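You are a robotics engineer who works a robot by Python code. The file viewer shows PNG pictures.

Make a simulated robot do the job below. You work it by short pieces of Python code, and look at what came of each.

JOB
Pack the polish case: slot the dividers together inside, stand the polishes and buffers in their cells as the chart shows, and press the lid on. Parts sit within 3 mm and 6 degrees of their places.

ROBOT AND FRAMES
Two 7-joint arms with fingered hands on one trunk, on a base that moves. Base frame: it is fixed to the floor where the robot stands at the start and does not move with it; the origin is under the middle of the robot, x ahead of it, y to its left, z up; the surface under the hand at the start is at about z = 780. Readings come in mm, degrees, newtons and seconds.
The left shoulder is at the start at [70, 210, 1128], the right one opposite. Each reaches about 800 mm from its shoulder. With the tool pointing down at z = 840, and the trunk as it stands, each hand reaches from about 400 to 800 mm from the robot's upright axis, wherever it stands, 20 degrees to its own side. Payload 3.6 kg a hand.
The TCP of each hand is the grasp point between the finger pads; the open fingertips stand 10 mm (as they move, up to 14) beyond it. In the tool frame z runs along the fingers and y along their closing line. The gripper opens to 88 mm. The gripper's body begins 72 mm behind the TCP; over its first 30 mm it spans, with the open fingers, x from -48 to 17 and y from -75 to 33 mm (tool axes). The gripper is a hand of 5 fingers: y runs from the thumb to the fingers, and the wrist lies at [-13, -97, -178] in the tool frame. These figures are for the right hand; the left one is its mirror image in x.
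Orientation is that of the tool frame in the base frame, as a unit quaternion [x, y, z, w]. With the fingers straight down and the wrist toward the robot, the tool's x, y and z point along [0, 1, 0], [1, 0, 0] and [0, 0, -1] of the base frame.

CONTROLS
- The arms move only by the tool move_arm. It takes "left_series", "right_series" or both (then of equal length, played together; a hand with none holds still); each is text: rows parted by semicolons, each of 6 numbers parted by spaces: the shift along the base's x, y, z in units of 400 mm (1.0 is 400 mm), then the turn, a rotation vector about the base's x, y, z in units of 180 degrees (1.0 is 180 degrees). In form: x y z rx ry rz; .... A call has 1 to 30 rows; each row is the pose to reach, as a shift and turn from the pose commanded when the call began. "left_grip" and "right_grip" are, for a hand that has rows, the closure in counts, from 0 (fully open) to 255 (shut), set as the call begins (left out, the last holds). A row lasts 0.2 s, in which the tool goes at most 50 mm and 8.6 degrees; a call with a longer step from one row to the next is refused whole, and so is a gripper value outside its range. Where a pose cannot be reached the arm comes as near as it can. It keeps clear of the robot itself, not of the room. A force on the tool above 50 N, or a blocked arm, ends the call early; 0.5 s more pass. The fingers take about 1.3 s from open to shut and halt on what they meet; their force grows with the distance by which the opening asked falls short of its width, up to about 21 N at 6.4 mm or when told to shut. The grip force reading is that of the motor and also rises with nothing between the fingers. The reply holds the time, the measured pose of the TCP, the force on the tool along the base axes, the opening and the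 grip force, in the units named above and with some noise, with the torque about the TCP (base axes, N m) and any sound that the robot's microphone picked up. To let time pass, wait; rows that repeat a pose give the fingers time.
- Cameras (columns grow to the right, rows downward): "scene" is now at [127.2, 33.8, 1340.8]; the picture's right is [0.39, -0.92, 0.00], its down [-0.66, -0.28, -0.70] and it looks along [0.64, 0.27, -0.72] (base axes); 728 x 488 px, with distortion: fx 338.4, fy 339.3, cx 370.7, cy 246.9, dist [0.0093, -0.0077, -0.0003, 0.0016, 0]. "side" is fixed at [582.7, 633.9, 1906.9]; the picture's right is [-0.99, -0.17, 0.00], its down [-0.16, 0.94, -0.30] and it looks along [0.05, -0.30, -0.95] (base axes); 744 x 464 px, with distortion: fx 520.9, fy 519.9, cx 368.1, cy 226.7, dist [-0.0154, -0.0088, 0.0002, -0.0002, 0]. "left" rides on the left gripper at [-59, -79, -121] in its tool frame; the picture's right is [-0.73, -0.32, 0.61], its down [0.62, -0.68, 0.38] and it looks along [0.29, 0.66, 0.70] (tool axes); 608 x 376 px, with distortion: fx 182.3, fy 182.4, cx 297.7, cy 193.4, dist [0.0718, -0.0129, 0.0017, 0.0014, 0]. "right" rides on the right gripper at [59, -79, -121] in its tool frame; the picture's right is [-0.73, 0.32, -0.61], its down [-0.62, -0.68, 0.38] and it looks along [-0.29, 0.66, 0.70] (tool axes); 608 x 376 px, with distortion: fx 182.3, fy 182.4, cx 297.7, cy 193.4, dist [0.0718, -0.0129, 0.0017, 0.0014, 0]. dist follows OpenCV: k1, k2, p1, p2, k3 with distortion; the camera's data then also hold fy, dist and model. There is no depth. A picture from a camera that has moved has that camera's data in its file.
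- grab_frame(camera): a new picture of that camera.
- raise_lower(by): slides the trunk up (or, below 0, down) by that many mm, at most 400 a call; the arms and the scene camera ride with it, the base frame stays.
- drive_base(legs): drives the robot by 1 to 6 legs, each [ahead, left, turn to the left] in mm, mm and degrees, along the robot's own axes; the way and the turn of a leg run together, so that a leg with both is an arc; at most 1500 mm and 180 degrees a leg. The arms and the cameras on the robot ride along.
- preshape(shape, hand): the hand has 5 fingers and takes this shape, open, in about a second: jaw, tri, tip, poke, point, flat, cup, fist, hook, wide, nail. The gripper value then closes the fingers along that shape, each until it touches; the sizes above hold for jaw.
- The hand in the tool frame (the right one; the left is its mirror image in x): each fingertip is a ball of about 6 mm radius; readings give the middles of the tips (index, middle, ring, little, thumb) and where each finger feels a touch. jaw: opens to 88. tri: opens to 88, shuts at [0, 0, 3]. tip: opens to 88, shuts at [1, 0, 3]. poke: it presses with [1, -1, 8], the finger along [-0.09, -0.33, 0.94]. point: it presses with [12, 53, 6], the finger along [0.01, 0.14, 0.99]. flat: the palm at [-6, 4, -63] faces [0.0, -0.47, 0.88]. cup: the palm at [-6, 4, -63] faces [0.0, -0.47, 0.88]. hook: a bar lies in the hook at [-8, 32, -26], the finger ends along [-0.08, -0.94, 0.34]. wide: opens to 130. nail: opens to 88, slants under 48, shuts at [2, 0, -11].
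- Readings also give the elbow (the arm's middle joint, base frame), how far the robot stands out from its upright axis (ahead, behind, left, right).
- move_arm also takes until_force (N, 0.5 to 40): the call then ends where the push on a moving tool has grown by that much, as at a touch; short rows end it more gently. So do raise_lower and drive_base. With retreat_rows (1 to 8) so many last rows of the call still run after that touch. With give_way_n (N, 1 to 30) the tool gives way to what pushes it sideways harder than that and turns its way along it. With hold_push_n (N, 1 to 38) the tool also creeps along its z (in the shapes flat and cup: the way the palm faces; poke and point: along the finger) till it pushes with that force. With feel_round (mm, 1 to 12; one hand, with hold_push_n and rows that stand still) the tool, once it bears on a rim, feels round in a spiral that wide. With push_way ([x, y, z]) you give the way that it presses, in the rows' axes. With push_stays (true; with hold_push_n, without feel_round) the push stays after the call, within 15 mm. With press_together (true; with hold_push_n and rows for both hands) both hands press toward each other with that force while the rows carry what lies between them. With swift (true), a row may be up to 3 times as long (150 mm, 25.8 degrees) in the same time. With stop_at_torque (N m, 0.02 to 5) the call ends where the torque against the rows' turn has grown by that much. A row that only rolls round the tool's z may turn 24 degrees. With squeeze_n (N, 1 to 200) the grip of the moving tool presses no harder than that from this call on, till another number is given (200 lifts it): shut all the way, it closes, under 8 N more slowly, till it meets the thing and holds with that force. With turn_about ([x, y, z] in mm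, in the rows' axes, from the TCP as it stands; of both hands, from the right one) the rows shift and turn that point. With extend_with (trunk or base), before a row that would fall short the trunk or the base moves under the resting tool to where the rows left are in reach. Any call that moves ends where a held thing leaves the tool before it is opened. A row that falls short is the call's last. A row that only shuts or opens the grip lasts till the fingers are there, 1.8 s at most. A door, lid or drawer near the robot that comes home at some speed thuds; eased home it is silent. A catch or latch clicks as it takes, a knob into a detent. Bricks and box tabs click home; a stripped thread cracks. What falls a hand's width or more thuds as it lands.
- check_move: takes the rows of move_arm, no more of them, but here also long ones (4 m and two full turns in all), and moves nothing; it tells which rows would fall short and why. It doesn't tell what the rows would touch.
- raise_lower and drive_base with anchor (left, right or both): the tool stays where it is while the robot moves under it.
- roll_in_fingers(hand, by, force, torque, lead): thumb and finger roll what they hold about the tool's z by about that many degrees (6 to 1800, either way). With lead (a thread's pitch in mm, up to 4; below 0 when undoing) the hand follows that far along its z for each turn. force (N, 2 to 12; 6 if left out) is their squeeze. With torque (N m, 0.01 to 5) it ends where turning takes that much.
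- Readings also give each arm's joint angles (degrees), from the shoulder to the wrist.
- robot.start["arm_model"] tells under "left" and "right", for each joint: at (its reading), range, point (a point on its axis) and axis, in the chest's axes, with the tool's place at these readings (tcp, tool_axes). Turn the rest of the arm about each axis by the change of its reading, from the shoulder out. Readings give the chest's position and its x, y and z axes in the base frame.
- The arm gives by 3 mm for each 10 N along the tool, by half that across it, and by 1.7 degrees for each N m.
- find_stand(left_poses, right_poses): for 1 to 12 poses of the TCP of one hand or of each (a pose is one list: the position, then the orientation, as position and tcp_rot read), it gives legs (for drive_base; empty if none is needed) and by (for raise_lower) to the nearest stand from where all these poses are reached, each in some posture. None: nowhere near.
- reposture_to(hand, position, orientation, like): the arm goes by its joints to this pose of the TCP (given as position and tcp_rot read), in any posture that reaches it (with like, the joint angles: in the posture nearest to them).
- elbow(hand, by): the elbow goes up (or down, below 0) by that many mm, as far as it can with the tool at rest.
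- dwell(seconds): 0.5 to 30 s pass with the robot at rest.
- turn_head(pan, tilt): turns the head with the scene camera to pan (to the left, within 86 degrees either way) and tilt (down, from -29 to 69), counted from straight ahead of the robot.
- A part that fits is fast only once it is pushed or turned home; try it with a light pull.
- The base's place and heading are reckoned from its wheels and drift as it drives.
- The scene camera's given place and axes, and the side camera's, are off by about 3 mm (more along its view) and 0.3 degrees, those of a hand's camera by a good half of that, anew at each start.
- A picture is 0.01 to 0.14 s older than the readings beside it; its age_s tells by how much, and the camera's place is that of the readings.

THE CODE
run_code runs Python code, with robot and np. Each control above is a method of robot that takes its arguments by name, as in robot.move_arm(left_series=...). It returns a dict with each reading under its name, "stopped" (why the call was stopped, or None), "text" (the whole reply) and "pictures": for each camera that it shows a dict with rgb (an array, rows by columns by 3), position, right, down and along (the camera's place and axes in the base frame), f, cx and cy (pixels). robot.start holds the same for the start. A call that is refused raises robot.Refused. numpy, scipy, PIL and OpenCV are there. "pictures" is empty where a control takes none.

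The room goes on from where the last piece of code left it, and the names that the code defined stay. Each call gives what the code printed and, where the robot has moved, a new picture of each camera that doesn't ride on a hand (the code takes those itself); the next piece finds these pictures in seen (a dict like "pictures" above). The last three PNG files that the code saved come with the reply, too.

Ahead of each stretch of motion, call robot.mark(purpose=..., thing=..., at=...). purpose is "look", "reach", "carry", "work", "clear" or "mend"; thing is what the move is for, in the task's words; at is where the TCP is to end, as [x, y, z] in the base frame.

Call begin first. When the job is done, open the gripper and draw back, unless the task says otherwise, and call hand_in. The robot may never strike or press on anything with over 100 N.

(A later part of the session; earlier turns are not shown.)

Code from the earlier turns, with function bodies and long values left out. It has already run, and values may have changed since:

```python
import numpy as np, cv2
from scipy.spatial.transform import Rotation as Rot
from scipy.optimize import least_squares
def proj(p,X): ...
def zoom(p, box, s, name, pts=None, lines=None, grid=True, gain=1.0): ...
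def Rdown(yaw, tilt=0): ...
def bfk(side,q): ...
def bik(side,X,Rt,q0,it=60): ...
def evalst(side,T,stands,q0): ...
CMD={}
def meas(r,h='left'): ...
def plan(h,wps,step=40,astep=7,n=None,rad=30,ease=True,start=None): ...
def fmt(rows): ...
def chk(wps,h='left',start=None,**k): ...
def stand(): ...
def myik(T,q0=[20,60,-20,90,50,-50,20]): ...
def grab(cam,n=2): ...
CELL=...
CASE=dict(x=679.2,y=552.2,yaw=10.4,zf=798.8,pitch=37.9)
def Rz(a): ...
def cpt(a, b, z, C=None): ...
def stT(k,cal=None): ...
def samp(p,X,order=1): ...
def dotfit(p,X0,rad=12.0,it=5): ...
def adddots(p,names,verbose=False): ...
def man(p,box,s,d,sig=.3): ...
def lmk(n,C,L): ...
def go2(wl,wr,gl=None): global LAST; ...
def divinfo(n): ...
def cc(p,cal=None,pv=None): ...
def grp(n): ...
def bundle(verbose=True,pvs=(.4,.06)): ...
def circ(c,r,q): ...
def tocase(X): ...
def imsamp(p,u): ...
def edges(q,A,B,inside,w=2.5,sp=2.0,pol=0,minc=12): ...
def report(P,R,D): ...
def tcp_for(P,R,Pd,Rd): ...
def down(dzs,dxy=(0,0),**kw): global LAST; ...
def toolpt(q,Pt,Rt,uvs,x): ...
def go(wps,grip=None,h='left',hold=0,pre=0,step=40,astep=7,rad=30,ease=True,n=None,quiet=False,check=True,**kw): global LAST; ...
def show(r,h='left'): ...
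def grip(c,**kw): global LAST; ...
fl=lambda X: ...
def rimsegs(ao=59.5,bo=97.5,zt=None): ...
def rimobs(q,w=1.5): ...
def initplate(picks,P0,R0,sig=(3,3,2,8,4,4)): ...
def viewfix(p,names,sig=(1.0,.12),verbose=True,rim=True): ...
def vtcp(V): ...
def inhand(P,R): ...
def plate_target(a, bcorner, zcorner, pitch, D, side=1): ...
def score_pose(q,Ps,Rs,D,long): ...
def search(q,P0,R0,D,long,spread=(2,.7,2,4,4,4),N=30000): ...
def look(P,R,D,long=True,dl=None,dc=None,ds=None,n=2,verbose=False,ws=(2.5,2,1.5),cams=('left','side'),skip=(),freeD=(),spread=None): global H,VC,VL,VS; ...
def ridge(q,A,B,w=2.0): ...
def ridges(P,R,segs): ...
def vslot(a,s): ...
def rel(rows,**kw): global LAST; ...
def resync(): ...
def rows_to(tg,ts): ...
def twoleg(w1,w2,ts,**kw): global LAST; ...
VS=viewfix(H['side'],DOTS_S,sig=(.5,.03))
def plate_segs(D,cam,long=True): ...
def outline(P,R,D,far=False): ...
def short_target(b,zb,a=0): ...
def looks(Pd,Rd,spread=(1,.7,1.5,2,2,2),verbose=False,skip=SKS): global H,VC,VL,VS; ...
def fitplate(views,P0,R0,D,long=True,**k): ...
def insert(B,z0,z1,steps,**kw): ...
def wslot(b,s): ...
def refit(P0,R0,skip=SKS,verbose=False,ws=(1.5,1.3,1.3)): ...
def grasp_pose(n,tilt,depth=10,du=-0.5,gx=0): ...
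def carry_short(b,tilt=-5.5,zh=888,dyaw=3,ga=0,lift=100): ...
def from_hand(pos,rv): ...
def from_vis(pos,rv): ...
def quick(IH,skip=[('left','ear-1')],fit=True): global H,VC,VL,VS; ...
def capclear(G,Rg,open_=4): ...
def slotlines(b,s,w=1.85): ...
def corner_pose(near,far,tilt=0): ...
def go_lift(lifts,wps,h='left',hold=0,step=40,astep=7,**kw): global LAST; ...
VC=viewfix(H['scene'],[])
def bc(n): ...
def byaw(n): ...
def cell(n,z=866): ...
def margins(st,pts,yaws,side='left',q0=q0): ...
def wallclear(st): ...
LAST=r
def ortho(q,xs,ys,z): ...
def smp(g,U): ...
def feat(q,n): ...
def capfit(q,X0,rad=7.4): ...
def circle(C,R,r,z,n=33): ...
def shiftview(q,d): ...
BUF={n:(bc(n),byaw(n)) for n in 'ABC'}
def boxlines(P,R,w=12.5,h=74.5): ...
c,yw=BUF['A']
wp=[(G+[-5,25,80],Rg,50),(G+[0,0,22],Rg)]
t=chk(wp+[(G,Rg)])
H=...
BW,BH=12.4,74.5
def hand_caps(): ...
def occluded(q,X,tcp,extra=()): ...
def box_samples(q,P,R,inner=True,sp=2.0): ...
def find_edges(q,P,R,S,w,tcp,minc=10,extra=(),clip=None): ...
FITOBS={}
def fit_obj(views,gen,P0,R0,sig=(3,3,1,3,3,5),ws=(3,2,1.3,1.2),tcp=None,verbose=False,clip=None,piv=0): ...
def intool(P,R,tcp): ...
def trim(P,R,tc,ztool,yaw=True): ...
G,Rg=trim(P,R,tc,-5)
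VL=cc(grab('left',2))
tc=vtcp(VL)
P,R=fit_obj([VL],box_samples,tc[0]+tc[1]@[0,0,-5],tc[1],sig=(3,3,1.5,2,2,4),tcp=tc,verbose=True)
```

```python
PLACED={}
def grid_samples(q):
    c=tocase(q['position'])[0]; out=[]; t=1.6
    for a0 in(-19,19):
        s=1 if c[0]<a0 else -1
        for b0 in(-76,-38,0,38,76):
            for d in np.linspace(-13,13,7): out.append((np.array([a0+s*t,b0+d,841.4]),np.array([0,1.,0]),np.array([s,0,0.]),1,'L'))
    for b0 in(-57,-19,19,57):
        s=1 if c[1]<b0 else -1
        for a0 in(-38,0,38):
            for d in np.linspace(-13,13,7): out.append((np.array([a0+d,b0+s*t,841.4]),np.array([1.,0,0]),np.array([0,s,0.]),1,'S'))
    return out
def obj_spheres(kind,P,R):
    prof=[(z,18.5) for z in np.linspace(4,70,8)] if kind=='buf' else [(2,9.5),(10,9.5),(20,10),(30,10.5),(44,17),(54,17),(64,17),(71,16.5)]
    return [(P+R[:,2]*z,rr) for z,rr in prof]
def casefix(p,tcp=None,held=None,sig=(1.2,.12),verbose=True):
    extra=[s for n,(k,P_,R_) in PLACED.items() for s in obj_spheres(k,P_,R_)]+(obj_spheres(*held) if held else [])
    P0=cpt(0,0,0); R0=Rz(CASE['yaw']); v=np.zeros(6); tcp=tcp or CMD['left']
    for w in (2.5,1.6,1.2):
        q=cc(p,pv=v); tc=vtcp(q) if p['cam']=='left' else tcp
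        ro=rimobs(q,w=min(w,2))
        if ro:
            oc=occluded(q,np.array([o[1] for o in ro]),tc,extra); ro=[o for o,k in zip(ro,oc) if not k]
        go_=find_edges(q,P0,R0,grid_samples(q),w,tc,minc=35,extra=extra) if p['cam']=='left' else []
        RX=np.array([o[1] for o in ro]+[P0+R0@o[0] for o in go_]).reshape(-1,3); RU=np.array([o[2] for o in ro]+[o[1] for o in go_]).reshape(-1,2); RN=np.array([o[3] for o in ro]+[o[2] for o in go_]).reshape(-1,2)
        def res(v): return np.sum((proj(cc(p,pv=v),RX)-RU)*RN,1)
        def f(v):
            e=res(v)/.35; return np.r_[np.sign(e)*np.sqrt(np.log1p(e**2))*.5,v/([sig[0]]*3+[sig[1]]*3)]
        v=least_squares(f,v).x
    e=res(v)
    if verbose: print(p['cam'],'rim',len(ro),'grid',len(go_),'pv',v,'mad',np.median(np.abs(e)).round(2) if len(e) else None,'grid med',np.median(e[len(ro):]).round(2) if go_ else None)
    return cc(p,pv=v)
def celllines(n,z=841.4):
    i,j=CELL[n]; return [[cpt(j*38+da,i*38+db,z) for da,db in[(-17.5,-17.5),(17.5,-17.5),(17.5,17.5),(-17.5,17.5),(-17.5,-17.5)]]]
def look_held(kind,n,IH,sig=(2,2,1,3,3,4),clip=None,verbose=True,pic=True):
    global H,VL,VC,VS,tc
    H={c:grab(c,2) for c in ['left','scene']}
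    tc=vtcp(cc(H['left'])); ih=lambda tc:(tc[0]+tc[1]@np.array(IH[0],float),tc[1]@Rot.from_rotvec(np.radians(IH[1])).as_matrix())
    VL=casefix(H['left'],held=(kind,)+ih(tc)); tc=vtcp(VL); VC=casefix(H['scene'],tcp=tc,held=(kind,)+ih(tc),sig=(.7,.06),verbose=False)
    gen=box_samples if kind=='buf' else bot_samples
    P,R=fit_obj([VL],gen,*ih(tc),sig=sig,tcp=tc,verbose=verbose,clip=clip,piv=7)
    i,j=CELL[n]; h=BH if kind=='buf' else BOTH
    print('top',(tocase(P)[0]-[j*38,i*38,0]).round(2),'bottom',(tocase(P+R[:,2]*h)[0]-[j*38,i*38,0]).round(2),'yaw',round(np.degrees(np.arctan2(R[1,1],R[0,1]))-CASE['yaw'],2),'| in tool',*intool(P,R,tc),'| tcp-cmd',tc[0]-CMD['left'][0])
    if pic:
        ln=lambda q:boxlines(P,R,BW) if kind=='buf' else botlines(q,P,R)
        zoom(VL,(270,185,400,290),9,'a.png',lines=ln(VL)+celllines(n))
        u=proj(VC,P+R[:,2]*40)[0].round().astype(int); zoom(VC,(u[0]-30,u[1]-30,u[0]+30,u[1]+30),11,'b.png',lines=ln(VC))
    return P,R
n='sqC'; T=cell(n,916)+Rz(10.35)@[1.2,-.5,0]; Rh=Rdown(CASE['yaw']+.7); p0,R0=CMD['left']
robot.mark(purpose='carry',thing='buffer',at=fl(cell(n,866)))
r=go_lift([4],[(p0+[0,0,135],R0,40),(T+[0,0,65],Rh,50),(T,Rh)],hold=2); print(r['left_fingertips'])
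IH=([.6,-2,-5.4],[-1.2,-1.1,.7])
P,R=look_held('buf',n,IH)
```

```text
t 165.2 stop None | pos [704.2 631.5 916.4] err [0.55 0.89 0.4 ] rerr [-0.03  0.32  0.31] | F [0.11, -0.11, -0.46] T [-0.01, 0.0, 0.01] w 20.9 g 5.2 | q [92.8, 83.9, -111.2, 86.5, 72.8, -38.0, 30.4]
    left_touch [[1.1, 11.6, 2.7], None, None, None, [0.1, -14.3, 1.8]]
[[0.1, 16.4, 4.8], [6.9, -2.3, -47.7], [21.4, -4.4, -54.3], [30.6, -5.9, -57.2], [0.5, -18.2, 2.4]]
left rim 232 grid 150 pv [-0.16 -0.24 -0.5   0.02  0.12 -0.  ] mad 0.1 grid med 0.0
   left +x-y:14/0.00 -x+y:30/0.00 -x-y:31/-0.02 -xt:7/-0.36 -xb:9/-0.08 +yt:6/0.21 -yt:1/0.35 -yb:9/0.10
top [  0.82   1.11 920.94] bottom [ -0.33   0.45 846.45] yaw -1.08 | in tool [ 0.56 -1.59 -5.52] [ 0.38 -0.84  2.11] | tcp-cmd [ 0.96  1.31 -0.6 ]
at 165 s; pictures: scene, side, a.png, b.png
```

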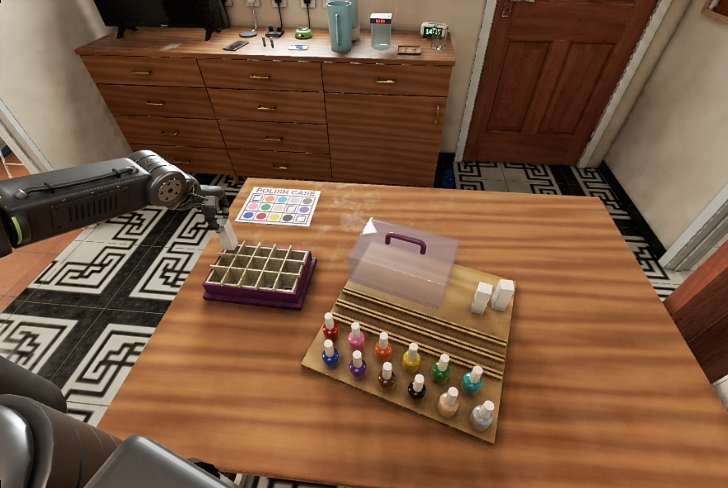

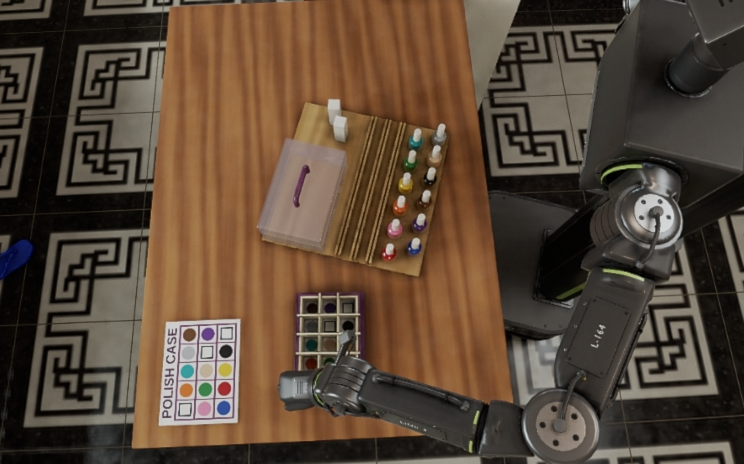

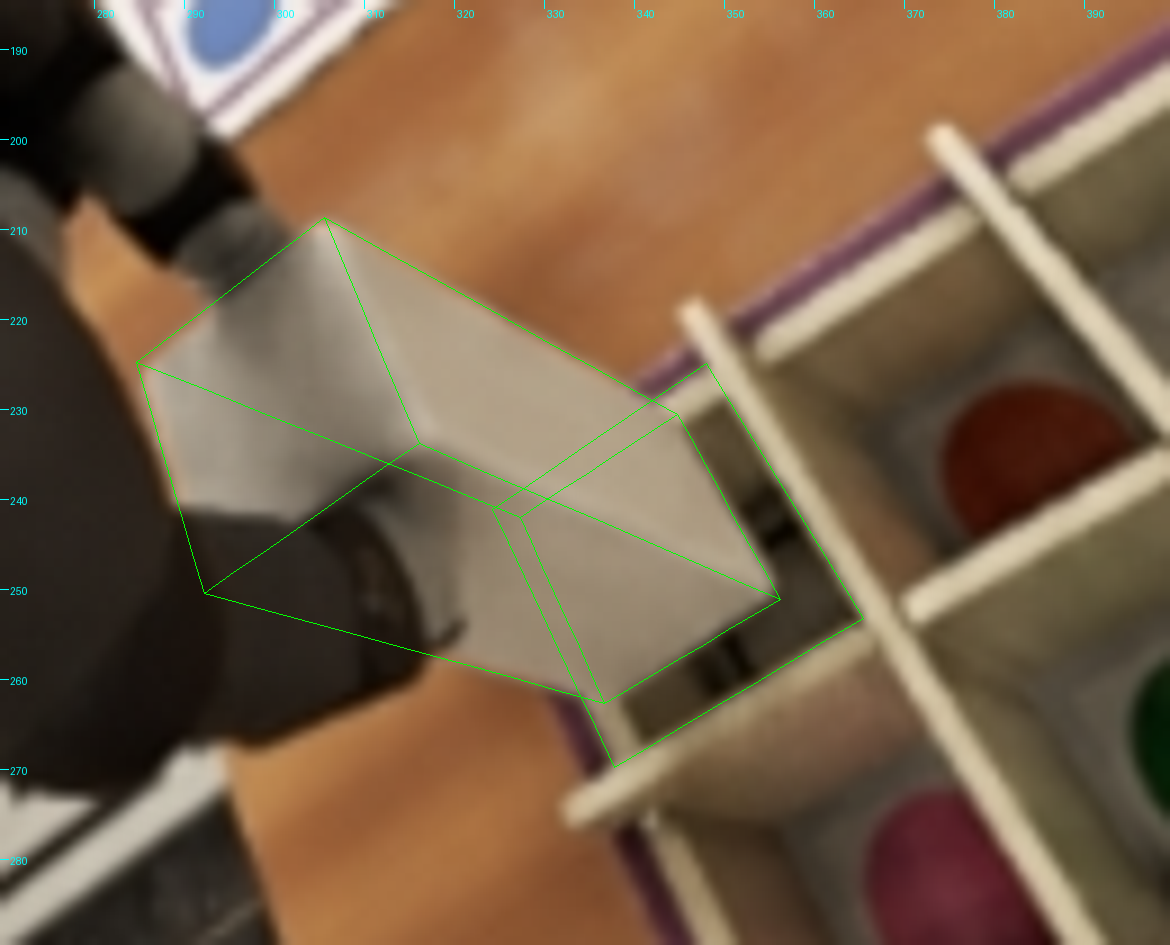

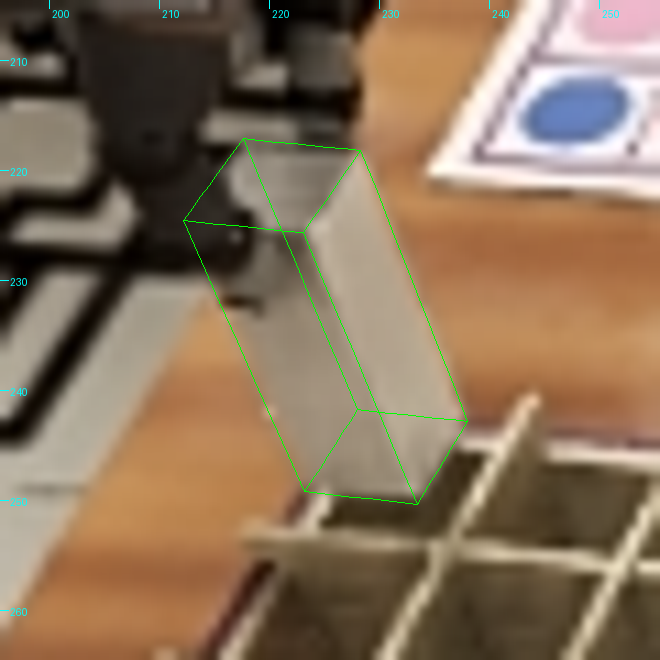

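```python
def lower(kind,n,P,R,press=.5,zmid=None):
    global LAST
    h=BH if kind=='buf' else BOTH
    if kind=='buf':
        yw=np.degrees(np.arctan2(R[1,1],R[0,1])); Rd=Rdown(CASE['yaw']+90*round((yw-CASE['yaw'])/90))
    else:
        z=R[:,2]; ax=np.cross(z,[0,0,-1.]); Rd=Rot.from_rotvec(ax/max(np.linalg.norm(ax),1e-9)*np.arcsin(np.linalg.norm(ax))).as_matrix()@R
    zb=(P+R[:,2]*h)[2]; z1=min(zb-1.5,843.5); zend=CASE['zf']-press
    w1=tcp_for(P,R,cell(n,z1+h),Rd); p0,R0=CMD['left']; rv=np.degrees(Rot.from_matrix(w1[1]@R0.T).as_rotvec()); d=w1[0]-p0
    D=z1-zend; rows=[np.r_[d,rv]]+[np.r_[d-[0,0,D*f],rv] for f in (.12,.35,.6,.8,.93,1.)]
    r=robot.move_arm(left_series=fmt(rows)); LAST=r; CMD['left']=(p0+rows[-1][:3],w1[1]); show(r); return r
r=lower('buf',n,P,R)
IH=([.56,-1.6,-5.5],[.4,-.8,2.1])
def above_grid(q,X):
    # visible over the cell's walls?
    i,j=CELL[n]; C=q['position']; t=(C[2]-841.4)/(C[2]-X[:,2]); Y=tocase(C+(X-C)*t[:,None])
    return (X[:,2]>843)|((np.abs(Y[:,0]-j*38)<15.5)&(np.abs(Y[:,1]-i*38)<15.5))
P,R=look_held('buf',n,IH,clip=above_grid)
```

```text
t 166.9 stop None | pos [704.8 630.8 865.1] err [ 1.67  1.36 -1.29] rerr [ 0.27  0.29 -0.02] | F [-0.1, -0.1, 1.7] T [-0.03, 0.01, 0.0] w 21.1 g 4.7 | q [85.9, 80.7, -113.4, 84.0, 65.6, -29.6, 39.6]
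    left_touch [[0.3, 11.7, 2.8], None, None, None, [0.2, -14.0, 2.3]]
left rim 212 grid 136 pv [-0.56 -0.5   1.36  0.03  0.18 -0.04] mad 0.1 grid med 0.01
   left -x+y:12/-0.03 -x-y:11/-0.00 -xt:6/-0.61 +yt:5/0.10 -yt:1/0.09
top [  0.22  -1.72 871.74] bottom [ -1.13  -2.72 797.26] yaw 0.94 | in tool [ 0.27 -1.62 -5.42] [ 1.47 -1.66  0.69] | tcp-cmd [ 1.43 -0.04 -0.07]
at 167 s; pictures: scene, side, a.png, b.png
```

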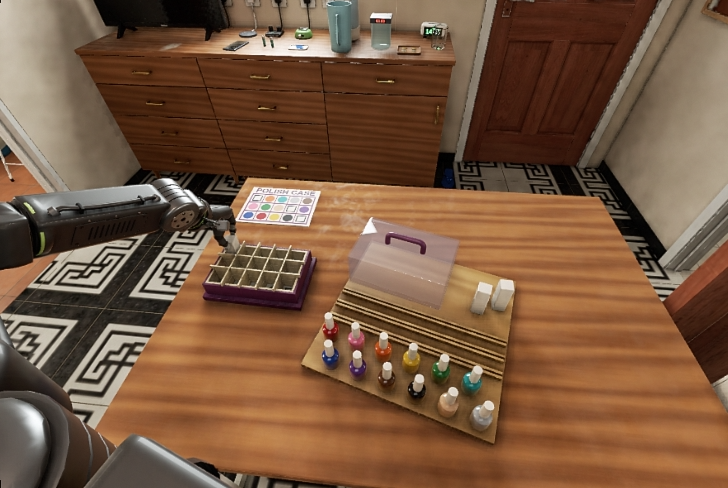

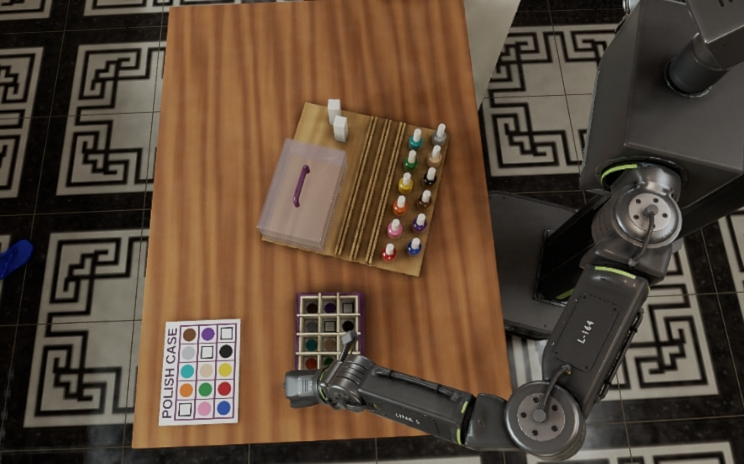

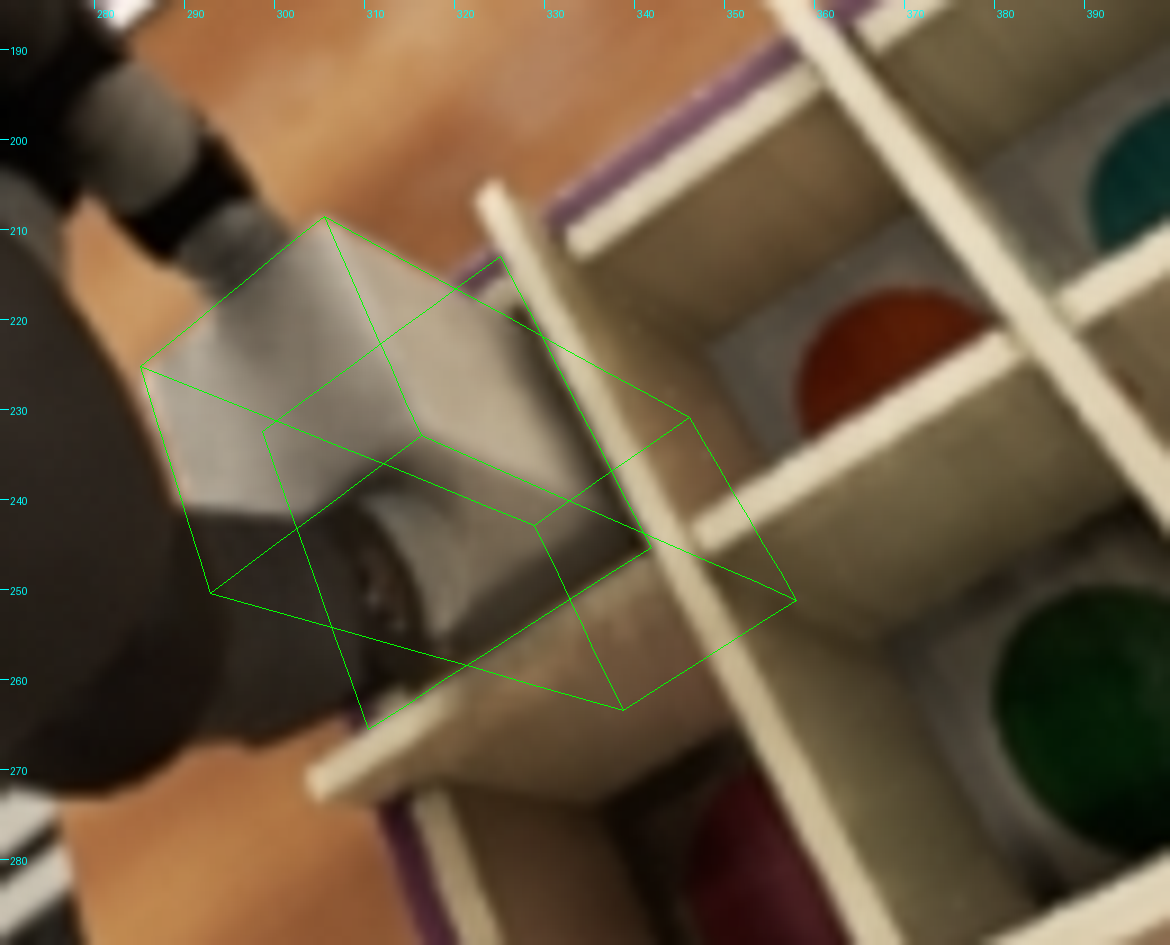

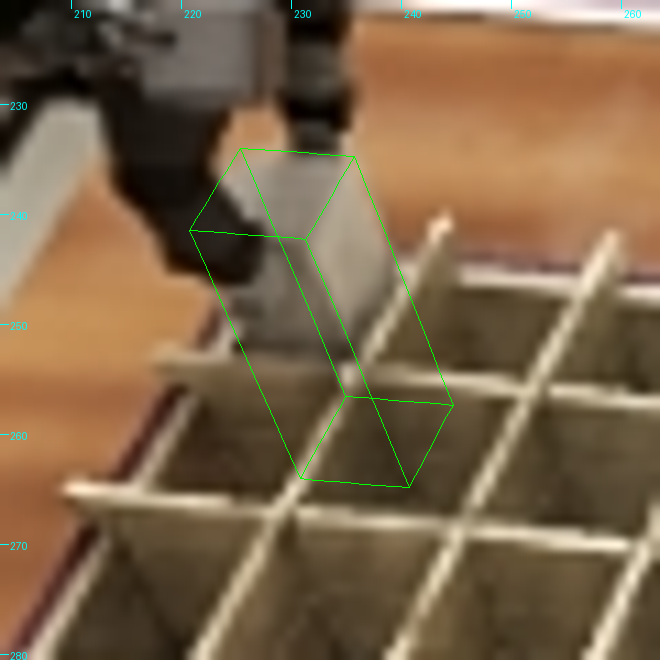

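```python
robot.mark(purpose='clear',thing='buffer',at=fl(CMD['left'][0]))
r=grip(145)
def look_placed(kind,n,guess=(0,0),pic=True):
    global H,VL,VC,tc
    H={c:grab(c,2) for c in ['left','scene']}
    h=BH if kind=='buf' else BOTH; P0=cell(n,CASE['zf']+h)+Rz(CASE['yaw'])@[guess[0],guess[1],0]; R0=Rdown(CASE['yaw'])
    VL=casefix(H['left'],held=(kind,P0,R0)); tc=vtcp(VL); VC=casefix(H['scene'],tcp=tc,held=(kind,P0,R0),sig=(.7,.06),verbose=False)
    P,R=fit_obj([VL],box_samples if kind=='buf' else bot_samples,P0,R0,sig=(2,2,.3,.15,.15,4),tcp=tc,verbose=True,clip=above_grid,ws=(2.5,1.5,1.2))
    i,j=CELL[n]; print(n,'top',(tocase(P)[0]-[j*38,i*38,0]).round(2),'yaw',round(np.degrees(np.arctan2(R[1,1],R[0,1]))-CASE['yaw'],2))
    PLACED[n]=(kind,P,R)
    if pic:
        ln=lambda q:boxlines(P,R,BW) if kind=='buf' else botlines(q,P,R)
        zoom(VL,(270,185,400,290),9,'a.png',lines=ln(VL)+celllines(n))
    return P,R
P,R=look_placed('buf',n,(0,-1.7))
```

```text
t 168.4 stop None | pos [704.7 630.9 865. ] err [ 1.57  1.46 -1.39] rerr [0.27 0.29 0.07] | F [-0.11, -0.01, -0.15] T [-0.01, -0.01, 0.0] w 37.5 g 0.0 | q [85.9, 80.7, -113.4, 84.0, 65.6, -29.6, 39.7]
    tips [[0.4, 25.0, 4.0], [7.0, -3.4, -40.0], [21.5, -5.0, -48.3], [31.4, -7.3, -53.4], [0.0, -26.1, 2.1]]
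left rim 210 grid 132 pv [-0.44 -0.57  1.04  0.04  0.19 -0.02] mad 0.1 grid med 0.0
   left -x+y:14/-0.00 -x-y:14/-0.02 -xt:8/-0.14 +yt:4/0.20 -yt:2/0.40
sqC top [  0.76  -1.37 871.87] yaw 0.48
at 168 s; pictures: scene, side, a.png
```

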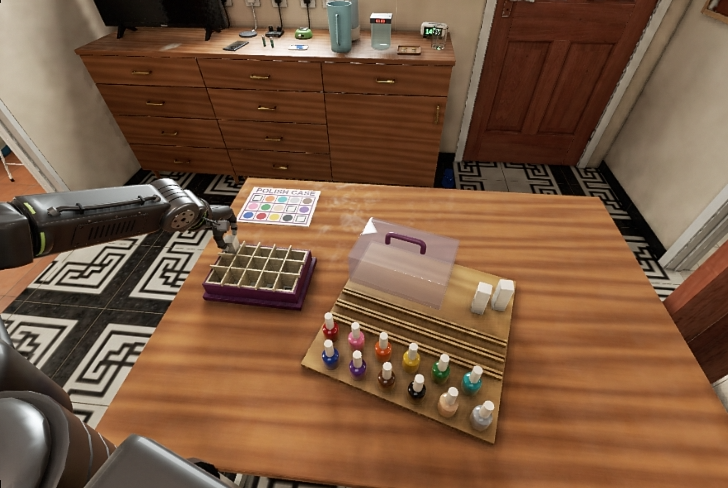

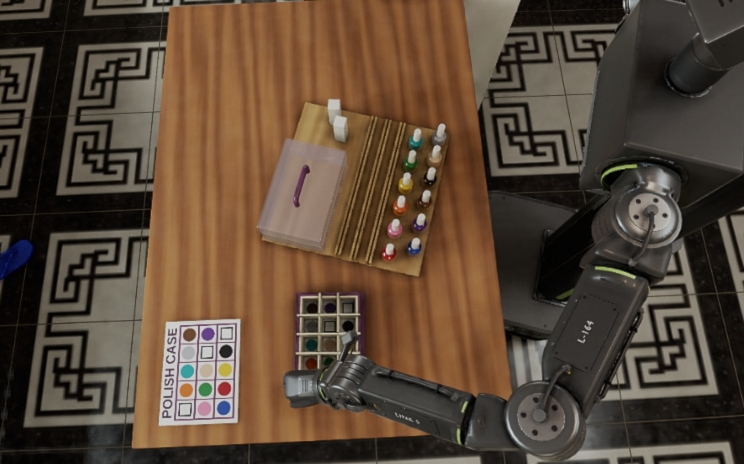

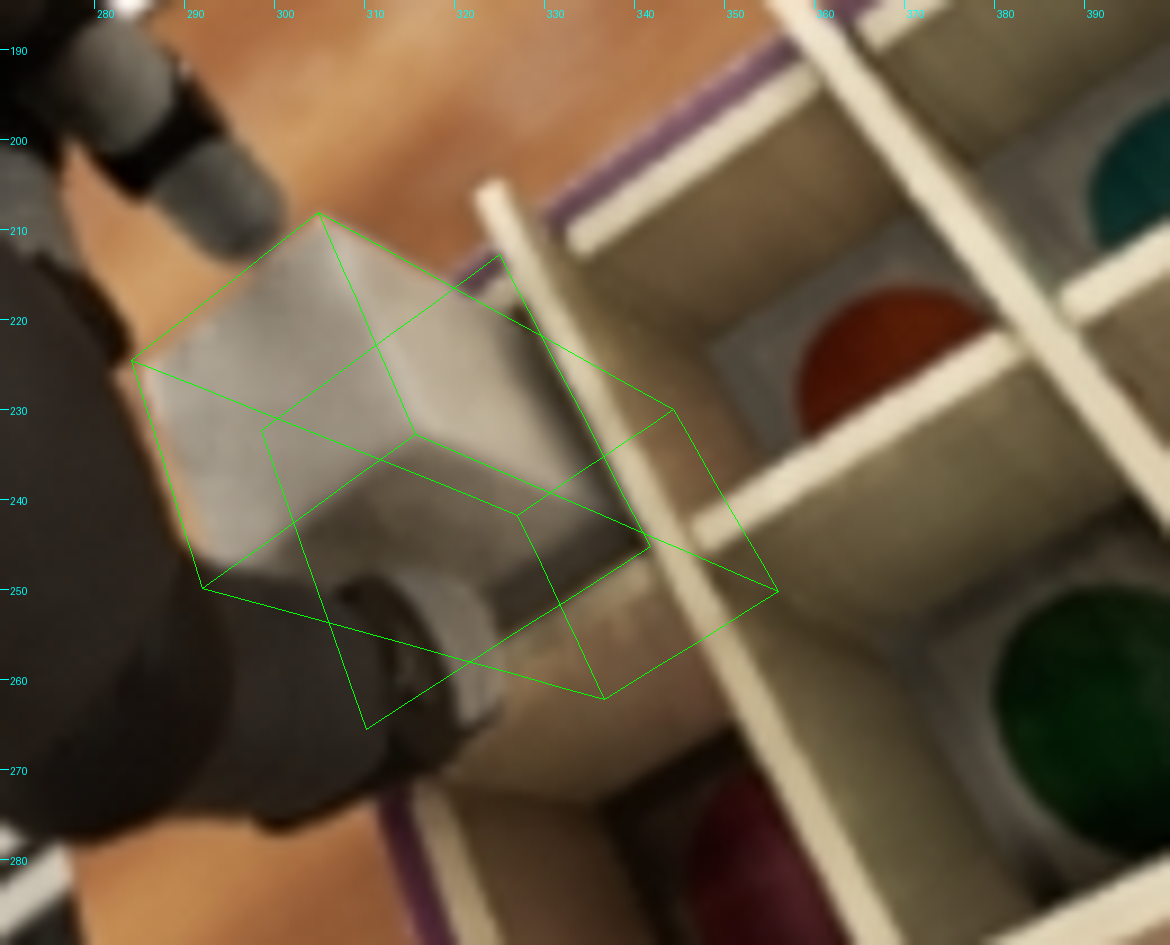

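```python
YC=-1.7
def trim(P,R,tc,ztool,yaw=True,drift=(0,0,0)):
    pt,rv=intool(P,R,tc); p0,R0=CMD['left']; d=tc[1]@(pt-[0,YC,0])
    return p0+d+[0,0,ztool]+np.array(drift,float), (Rz(-rv[2])@R0 if yaw else R0)
def reach_buffer(k):
    global H,VL,tc
    c,yw=BUF[k]; Rg=Rdown(yw); G=np.r_[c[:2],861.]-YC*Rg[:,1]-[.6,.8,0]; p0,R0=CMD['left']
    wp=[(np.r_[p0[:2],950],R0,45),(G+[0,15,85],Rg,50),(G+[0,0,22],Rg)]
    t=chk(wp+[(G,Rg)]); assert t.startswith('every row')
    robot.mark(purpose='reach',thing='buffer',at=fl(G))
    r=go(wp,grip=145,hold=1,astep=7.5,step=45)
    H={c_:grab(c_,2) for c_ in ['left']}; VL=cc(H['left']); tc=vtcp(VL)
    P,R=fit_obj([VL],box_samples,c,Rg,sig=(3,3,1.5,.1,.1,5),tcp=tc,verbose=True); print(P-c,intool(P,R,tc),tc[0]-CMD['left'][0])
    zoom(VL,(250,170,410,290),7,'a.png',lines=boxlines(P,R,BW)); return P,R
P,R=reach_buffer('B')
```

```text
21 every row is in reach
left fingertips at the last pose, as now bent (base frame): [[790.0, 31.0, 856.0], [762.0, 33.0, 900.0], [758.0, 47.0, 908.0], [754.0, 56.0, 913.0], [740.0, 23.0, 858.0]]
t 173.2 stop None | pos [766.5  26.3 881.3] err [ 0.84  0.77 -1.7 ] rerr [0.24 0.1  0.26] | F [0.5, -0.2, 0.6] T [0.0, 0.0, 0.0] w 37.6 g 0.0 | q [82.6, -1.0, -104.5, 61.5, 51.4, -70.0, 90.4]
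   left +x-y:15/-0.00 -x+y:29/-0.00 -x-y:24/-0.12 -xt:4/0.59 -xb:8/-0.18 +yt:8/0.04 -yt:4/-0.01 -yb:8/0.22
[ 1.08 -0.88 -1.44] (array([-1.59, -1.79, 16.81]), array([-0.13, -0.29,  2.5 ])) [ 1.56  1.44 -1.81]
at 173 s; pictures: scene, side, a.png
```

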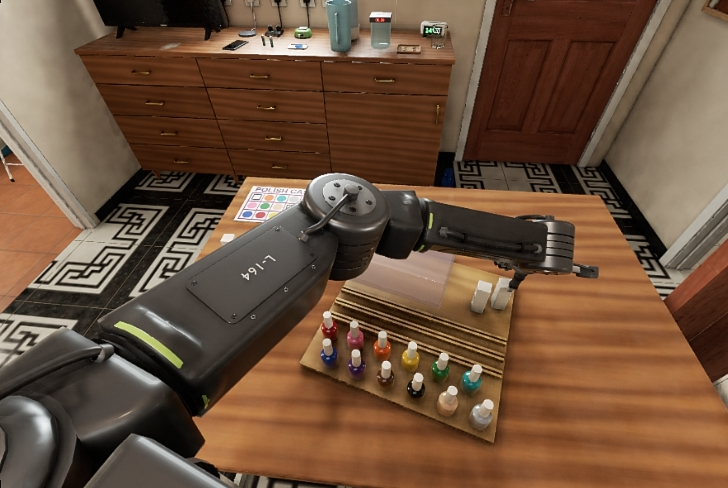

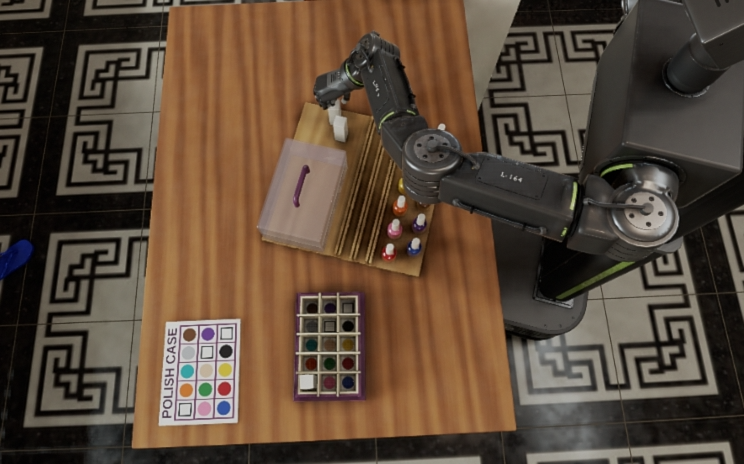

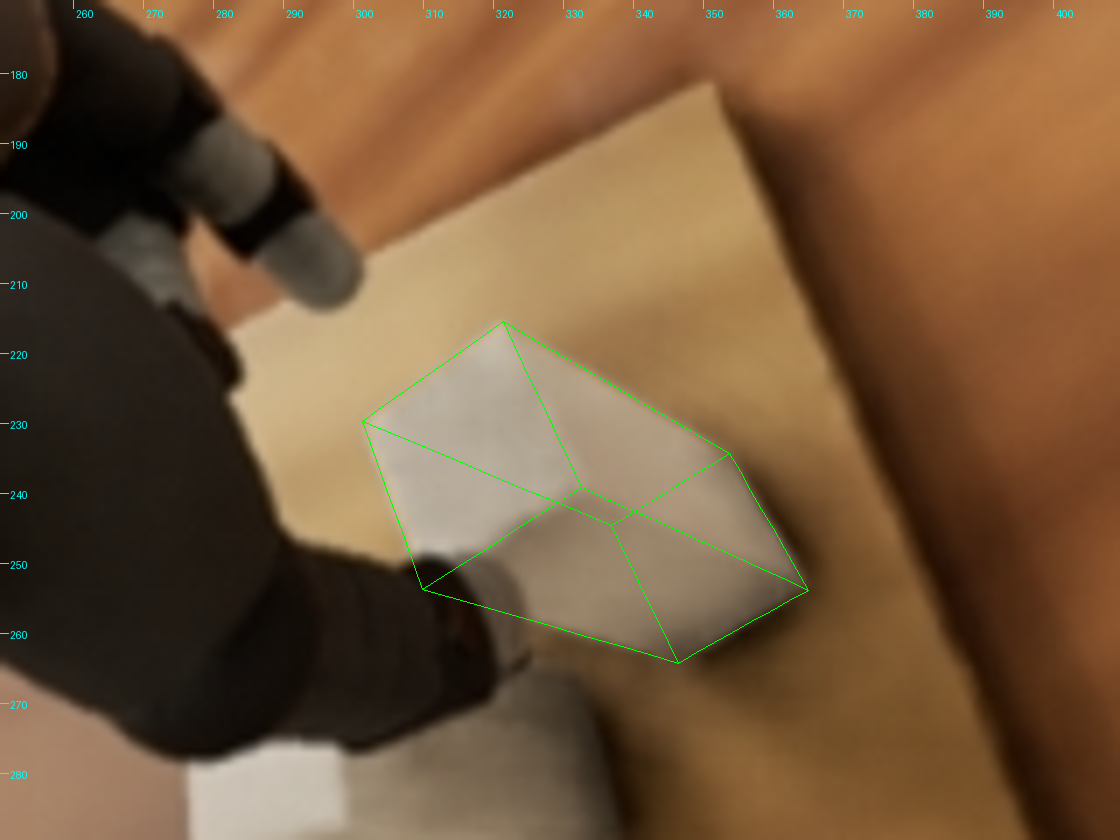

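```python
def pick_buffer(P,R):
    global VL,tc
    G,Rg=trim(P,R,tc,-5,drift=(0,.4,0))
    r=go([(G,Rg)],n=4,quiet=True); r=grip(255,squeeze_n=5)
    assert 18<r['left_gripper_width']<27 and r['left_touch'][0] is not None and r['left_touch'][4] is not None
    VL=cc(grab('left',2)); tc=vtcp(VL)
    P,R=fit_obj([VL],box_samples,tc[0]+tc[1]@[0,YC,-5],tc[1],sig=(3,3,1.5,2,2,4),tcp=tc); ih=intool(P,R,tc); print(ih); return ih
def carry_buffer(n,IH,zt=968):
    p0,R0=CMD['left']; Rh=Rdown(CASE['yaw']+IH[1][2]+.7); T=cell(n,916)-Rh@[IH[0][0],IH[0][1],0]-[.8,.6,0]
    robot.mark(purpose='carry',thing='buffer',at=fl(cell(n,866)))
    r=go_lift([4],[(np.r_[p0[:2],zt+5],R0,25),(np.r_[T[:2],zt-5],Rh,40),(T,Rh)],hold=2,step=45); print(r['left_fingertips'])
    return look_held('buf',n,IH)
IH=pick_buffer(P,R); n='sqB'
P,R=carry_buffer(n,IH)
```

```text
t 175.8 stop None | pos [767.1  25.9 860.2] err [ 1.32  1.49 -0.98] rerr [0.48 0.19 0.48] | F [0.0, 0.11, 0.25] T [0.03, 0.01, 0.02] w 18.5 g 4.5 | q [80.2, -1.6, -105.3, 59.3, 49.9, -66.9, 88.6]
    left_touch [[-0.4, 11.0, 4.4], None, None, None, [0.0, -15.7, 3.0]]
    tips [[0.0, 14.8, 4.4], [7.3, -3.0, -44.4], [20.4, -6.1, -49.9], [30.2, -7.0, -55.2], [0.8, -18.5, 3.0]]
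(array([-0.09, -2.36, -4.67]), array([-0.36, -0.73,  0.67]))
t 180.8 stop None | pos [687.  513.2 916.5] err [0.04 1.32 0.5 ] rerr [-0.05  0.48  0.37] | F [0.27, 0.02, -0.07] T [0.0, -0.01, -0.03] w 18.5 g 4.7 | q [95.1, 81.6, -113.5, 108.0, 51.3, -49.3, 61.5]
    left_touch [[-0.4, 11.3, 4.2], None, None, None, [0.8, -14.1, 2.7]]
[[0.0, 14.8, 4.4], [6.9, -3.1, -48.1], [20.9, -5.8, -53.3], [31.5, -4.6, -58.2], [0.8, -18.5, 3.0]]
left rim 143 grid 101 pv [-0.65  0.    0.25  0.09  0.05 -0.05] mad 0.1 grid med -0.0
   left +x-y:12/-0.10 -x+y:29/-0.00 -x-y:32/-0.01 -xt:4/-0.36 -xb:9/-0.01 +yt:5/0.51 -yt:1/0.10 -yb:9/0.09
top [  0.46   0.46 920.52] bottom [ -0.6   -0.18 846.03] yaw -0.65 | in tool [-0.26 -2.05 -5.03] [ 0.41 -0.8   2.21] | tcp-cmd [ 0.79  1.27 -0.53]
at 181 s; pictures: scene, side, a.png, b.png
```

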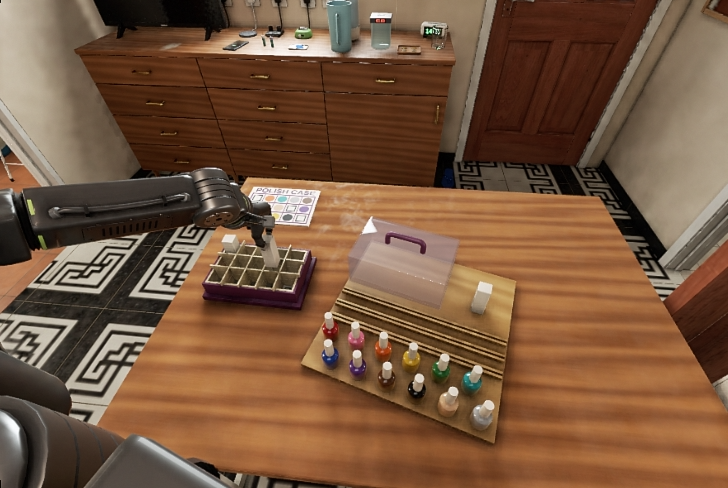

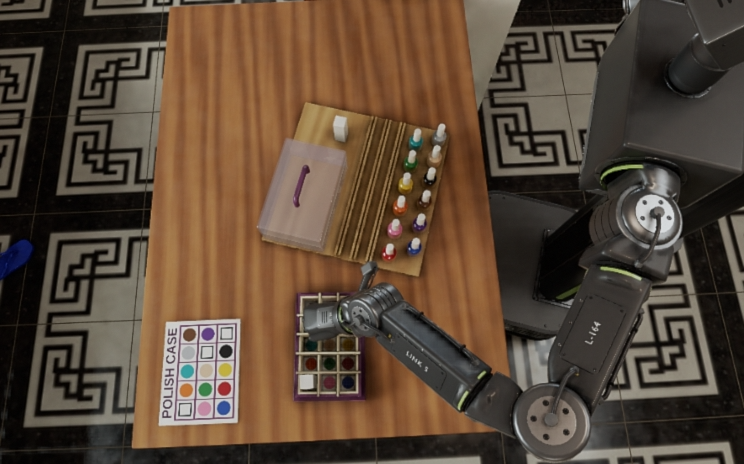

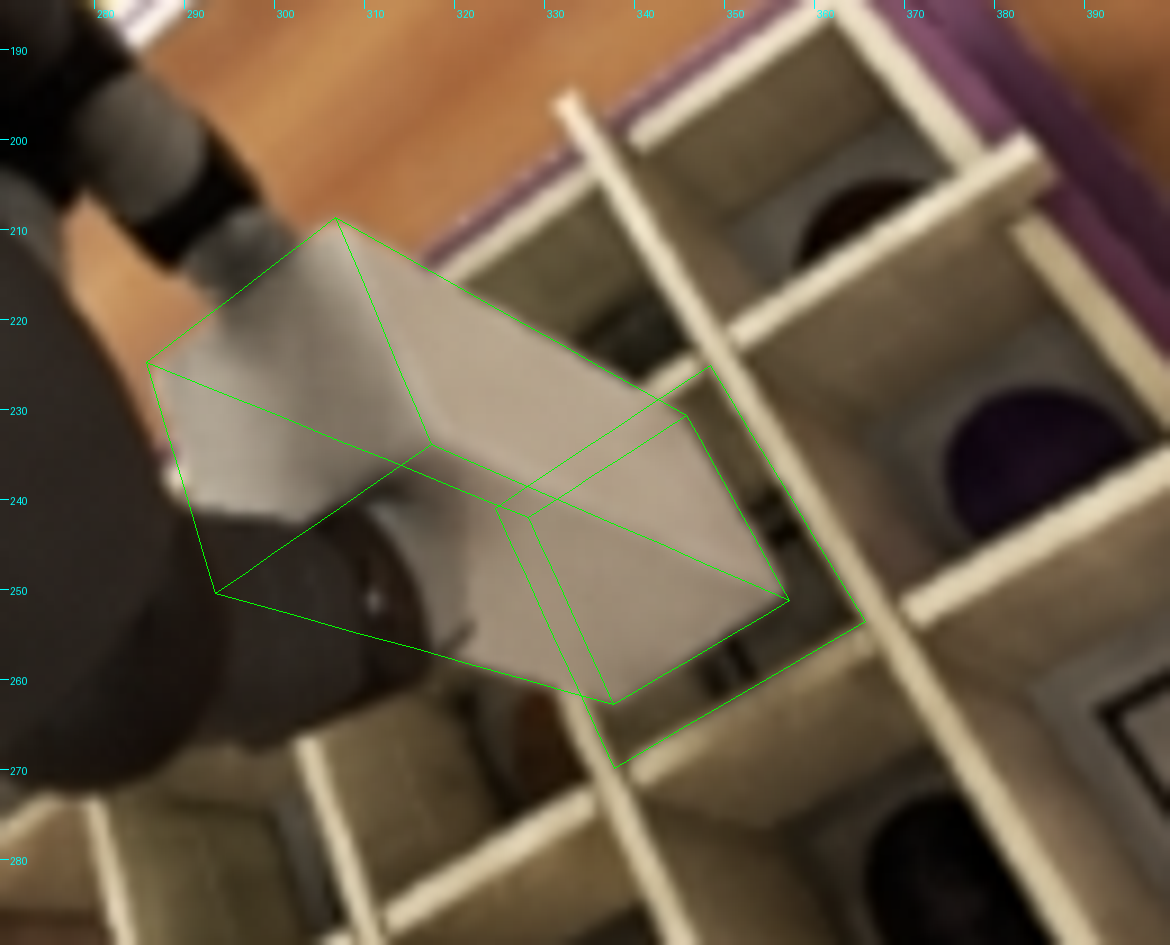

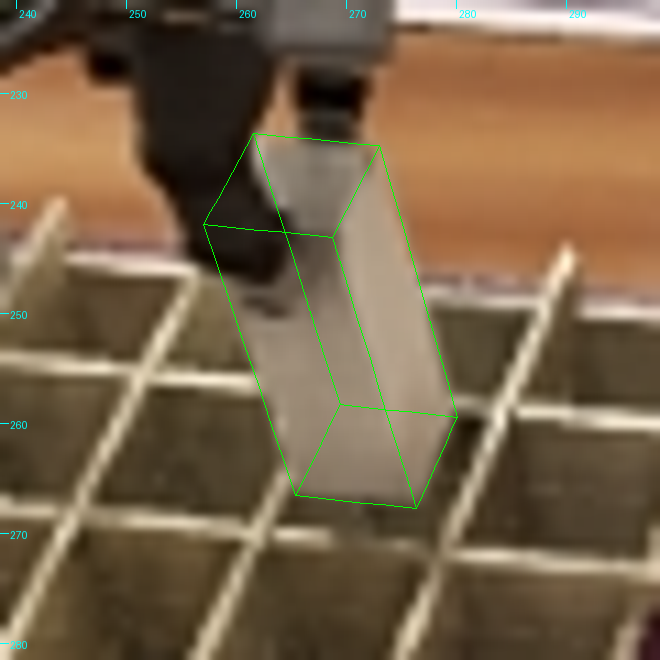

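```python
def drift():
    return .75*(np.array([1.2,0,-.1])-(tc[0]-CMD['left'][0]))
r=lower('buf',n,P+drift(),R,press=.4)
robot.mark(purpose='clear',thing='buffer',at=fl(CMD['left'][0]))
r=grip(145)
P,R=look_placed('buf',n); print(tc[0]-CMD['left'][0])
```

```text
t 182.5 stop None | pos [686.8 514.1 867.2] err [0.47 1.74 0.59] rerr [0.15 0.22 0.14] | F [0.1, -0.8, 1.1] T [0.01, -0.01, 0.0] w 18.5 g 5.1 | q [87.8, 78.2, -115.2, 104.8, 41.6, -43.8, 71.0]
    left_touch [[-0.2, 10.7, 4.0], None, None, None, [-0.2, -13.1, 2.6]]
t 184.1 stop None | pos [686.7 514.  867.3] err [0.37 1.64 0.69] rerr [0.15 0.22 0.14] | F [0.0, 0.04, 0.2] T [-0.01, 0.0, 0.01] w 38.6 g 0.1 | q [87.8, 78.2, -115.2, 104.8, 41.6, -43.8, 71.1]
    tips [[-0.1, 24.8, 2.6], [7.4, -3.1, -39.9], [21.1, -5.2, -46.5], [31.4, -7.2, -53.3], [-0.4, -25.5, 3.1]]
left rim 162 grid 77 pv [-0.26 -1.68  0.51 -0.02  0.01 -0.04] mad 0.1 grid med 0.0
   left -x+y:17/-0.00 -x-y:14/-0.08 -xt:8/-0.35 +yt:3/0.71 -yt:2/-0.25
sqB top [  0.54   0.56 871.84] yaw -0.02
[ 1.07  0.39 -0.32]
at 184 s; pictures: scene, side, a.png
```

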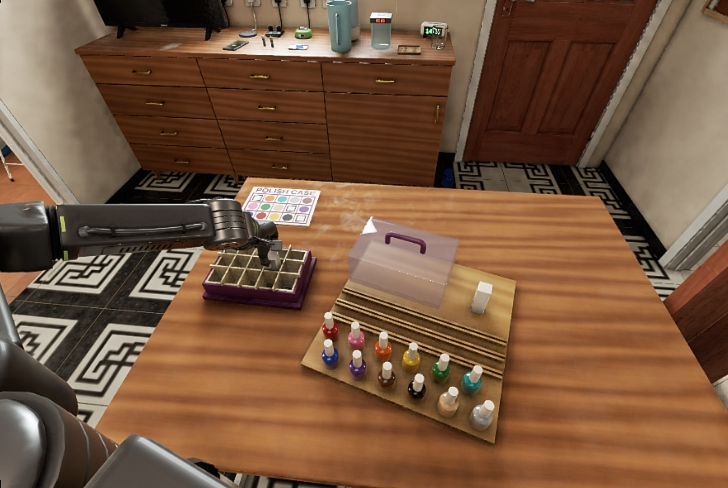

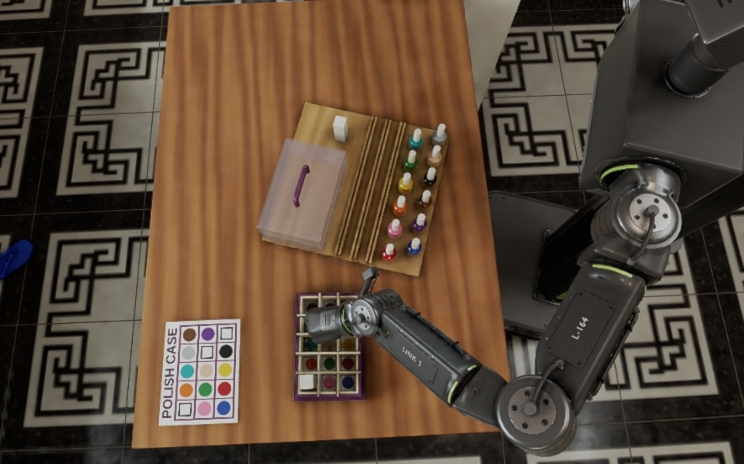

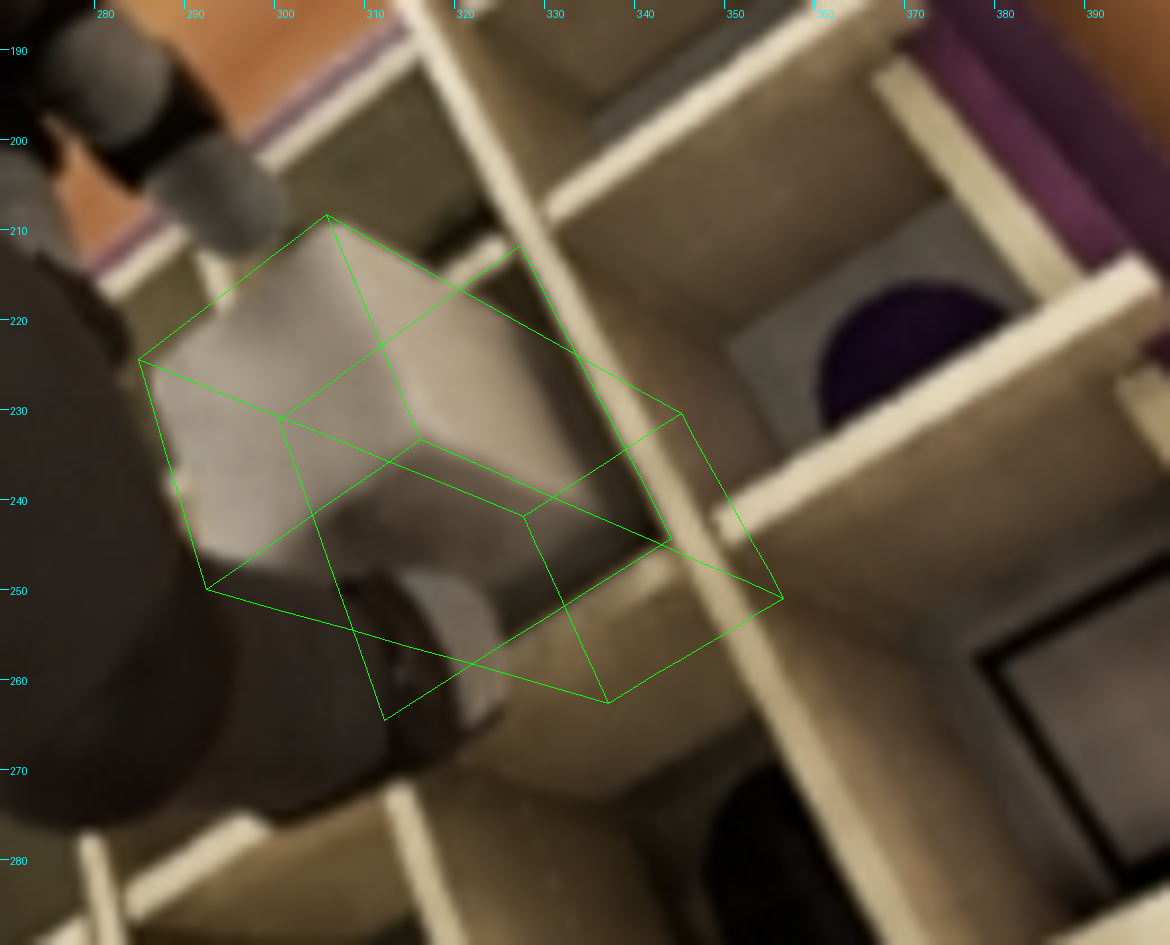

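```python
def reach_buffer(k,zt=935):
    global H,VL,tc
    c,yw=BUF[k]; Rg=Rdown(yw-1.5); G=np.r_[c[:2],861.]-YC*Rg[:,1]-[.6,1.8,0]; p0,R0=CMD['left']
    wp=[(np.r_[p0[:2],zt],R0,35),(np.r_[G[:2],zt],Rg,35),(G+[0,0,22],Rg)]
    t=chk(wp+[(G,Rg)]); assert t.startswith('every row')
    robot.mark(purpose='reach',thing='buffer',at=fl(G))
    r=go(wp,grip=145,hold=1,astep=7.5,step=45)
    H={c_:grab(c_,2) for c_ in ['left']}; VL=cc(H['left']); tc=vtcp(VL)
    P,R=fit_obj([VL],box_samples,c,Rg,sig=(3,3,1.5,.1,.1,5),tcp=tc,verbose=True); print(P-c,intool(P,R,tc),tc[0]-CMD['left'][0])
    zoom(VL,(250,170,410,290),7,'a.png',lines=boxlines(P,R,BW)); return P,R
P,R=reach_buffer('C')
```

```text
17 every row is in reach
left fingertips at the last pose, as now bent (base frame): [[769.0, 64.0, 857.0], [741.0, 73.0, 900.0], [739.0, 87.0, 907.0], [739.0, 97.0, 913.0], [718.0, 68.0, 857.0]]
t 188.2 stop None | pos [745.   66.5 883.3] err [1.24 1.6  0.3 ] rerr [0.17 0.16 0.47] | F [-0.3, 1.1, -0.7] T [0.0, 0.0, -0.02] w 38.0 g 0.0 | q [86.3, 11.6, -108.0, 80.4, 50.1, -63.4, 86.7]
   left +x-y:15/-0.01 -x+y:26/0.01 -x-y:26/-0.09 -xt:6/0.90 -xb:8/-0.05 +yt:7/0.00 -yt:3/-0.70 -yb:8/0.14
[ 2.09 -0.11 -0.67] (array([ 0.79, -1.58, 17.42]), array([-0.21, -0.26,  1.32])) [ 2.57  0.83 -0.45]
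at 188 s; pictures: scene, side, a.png
```

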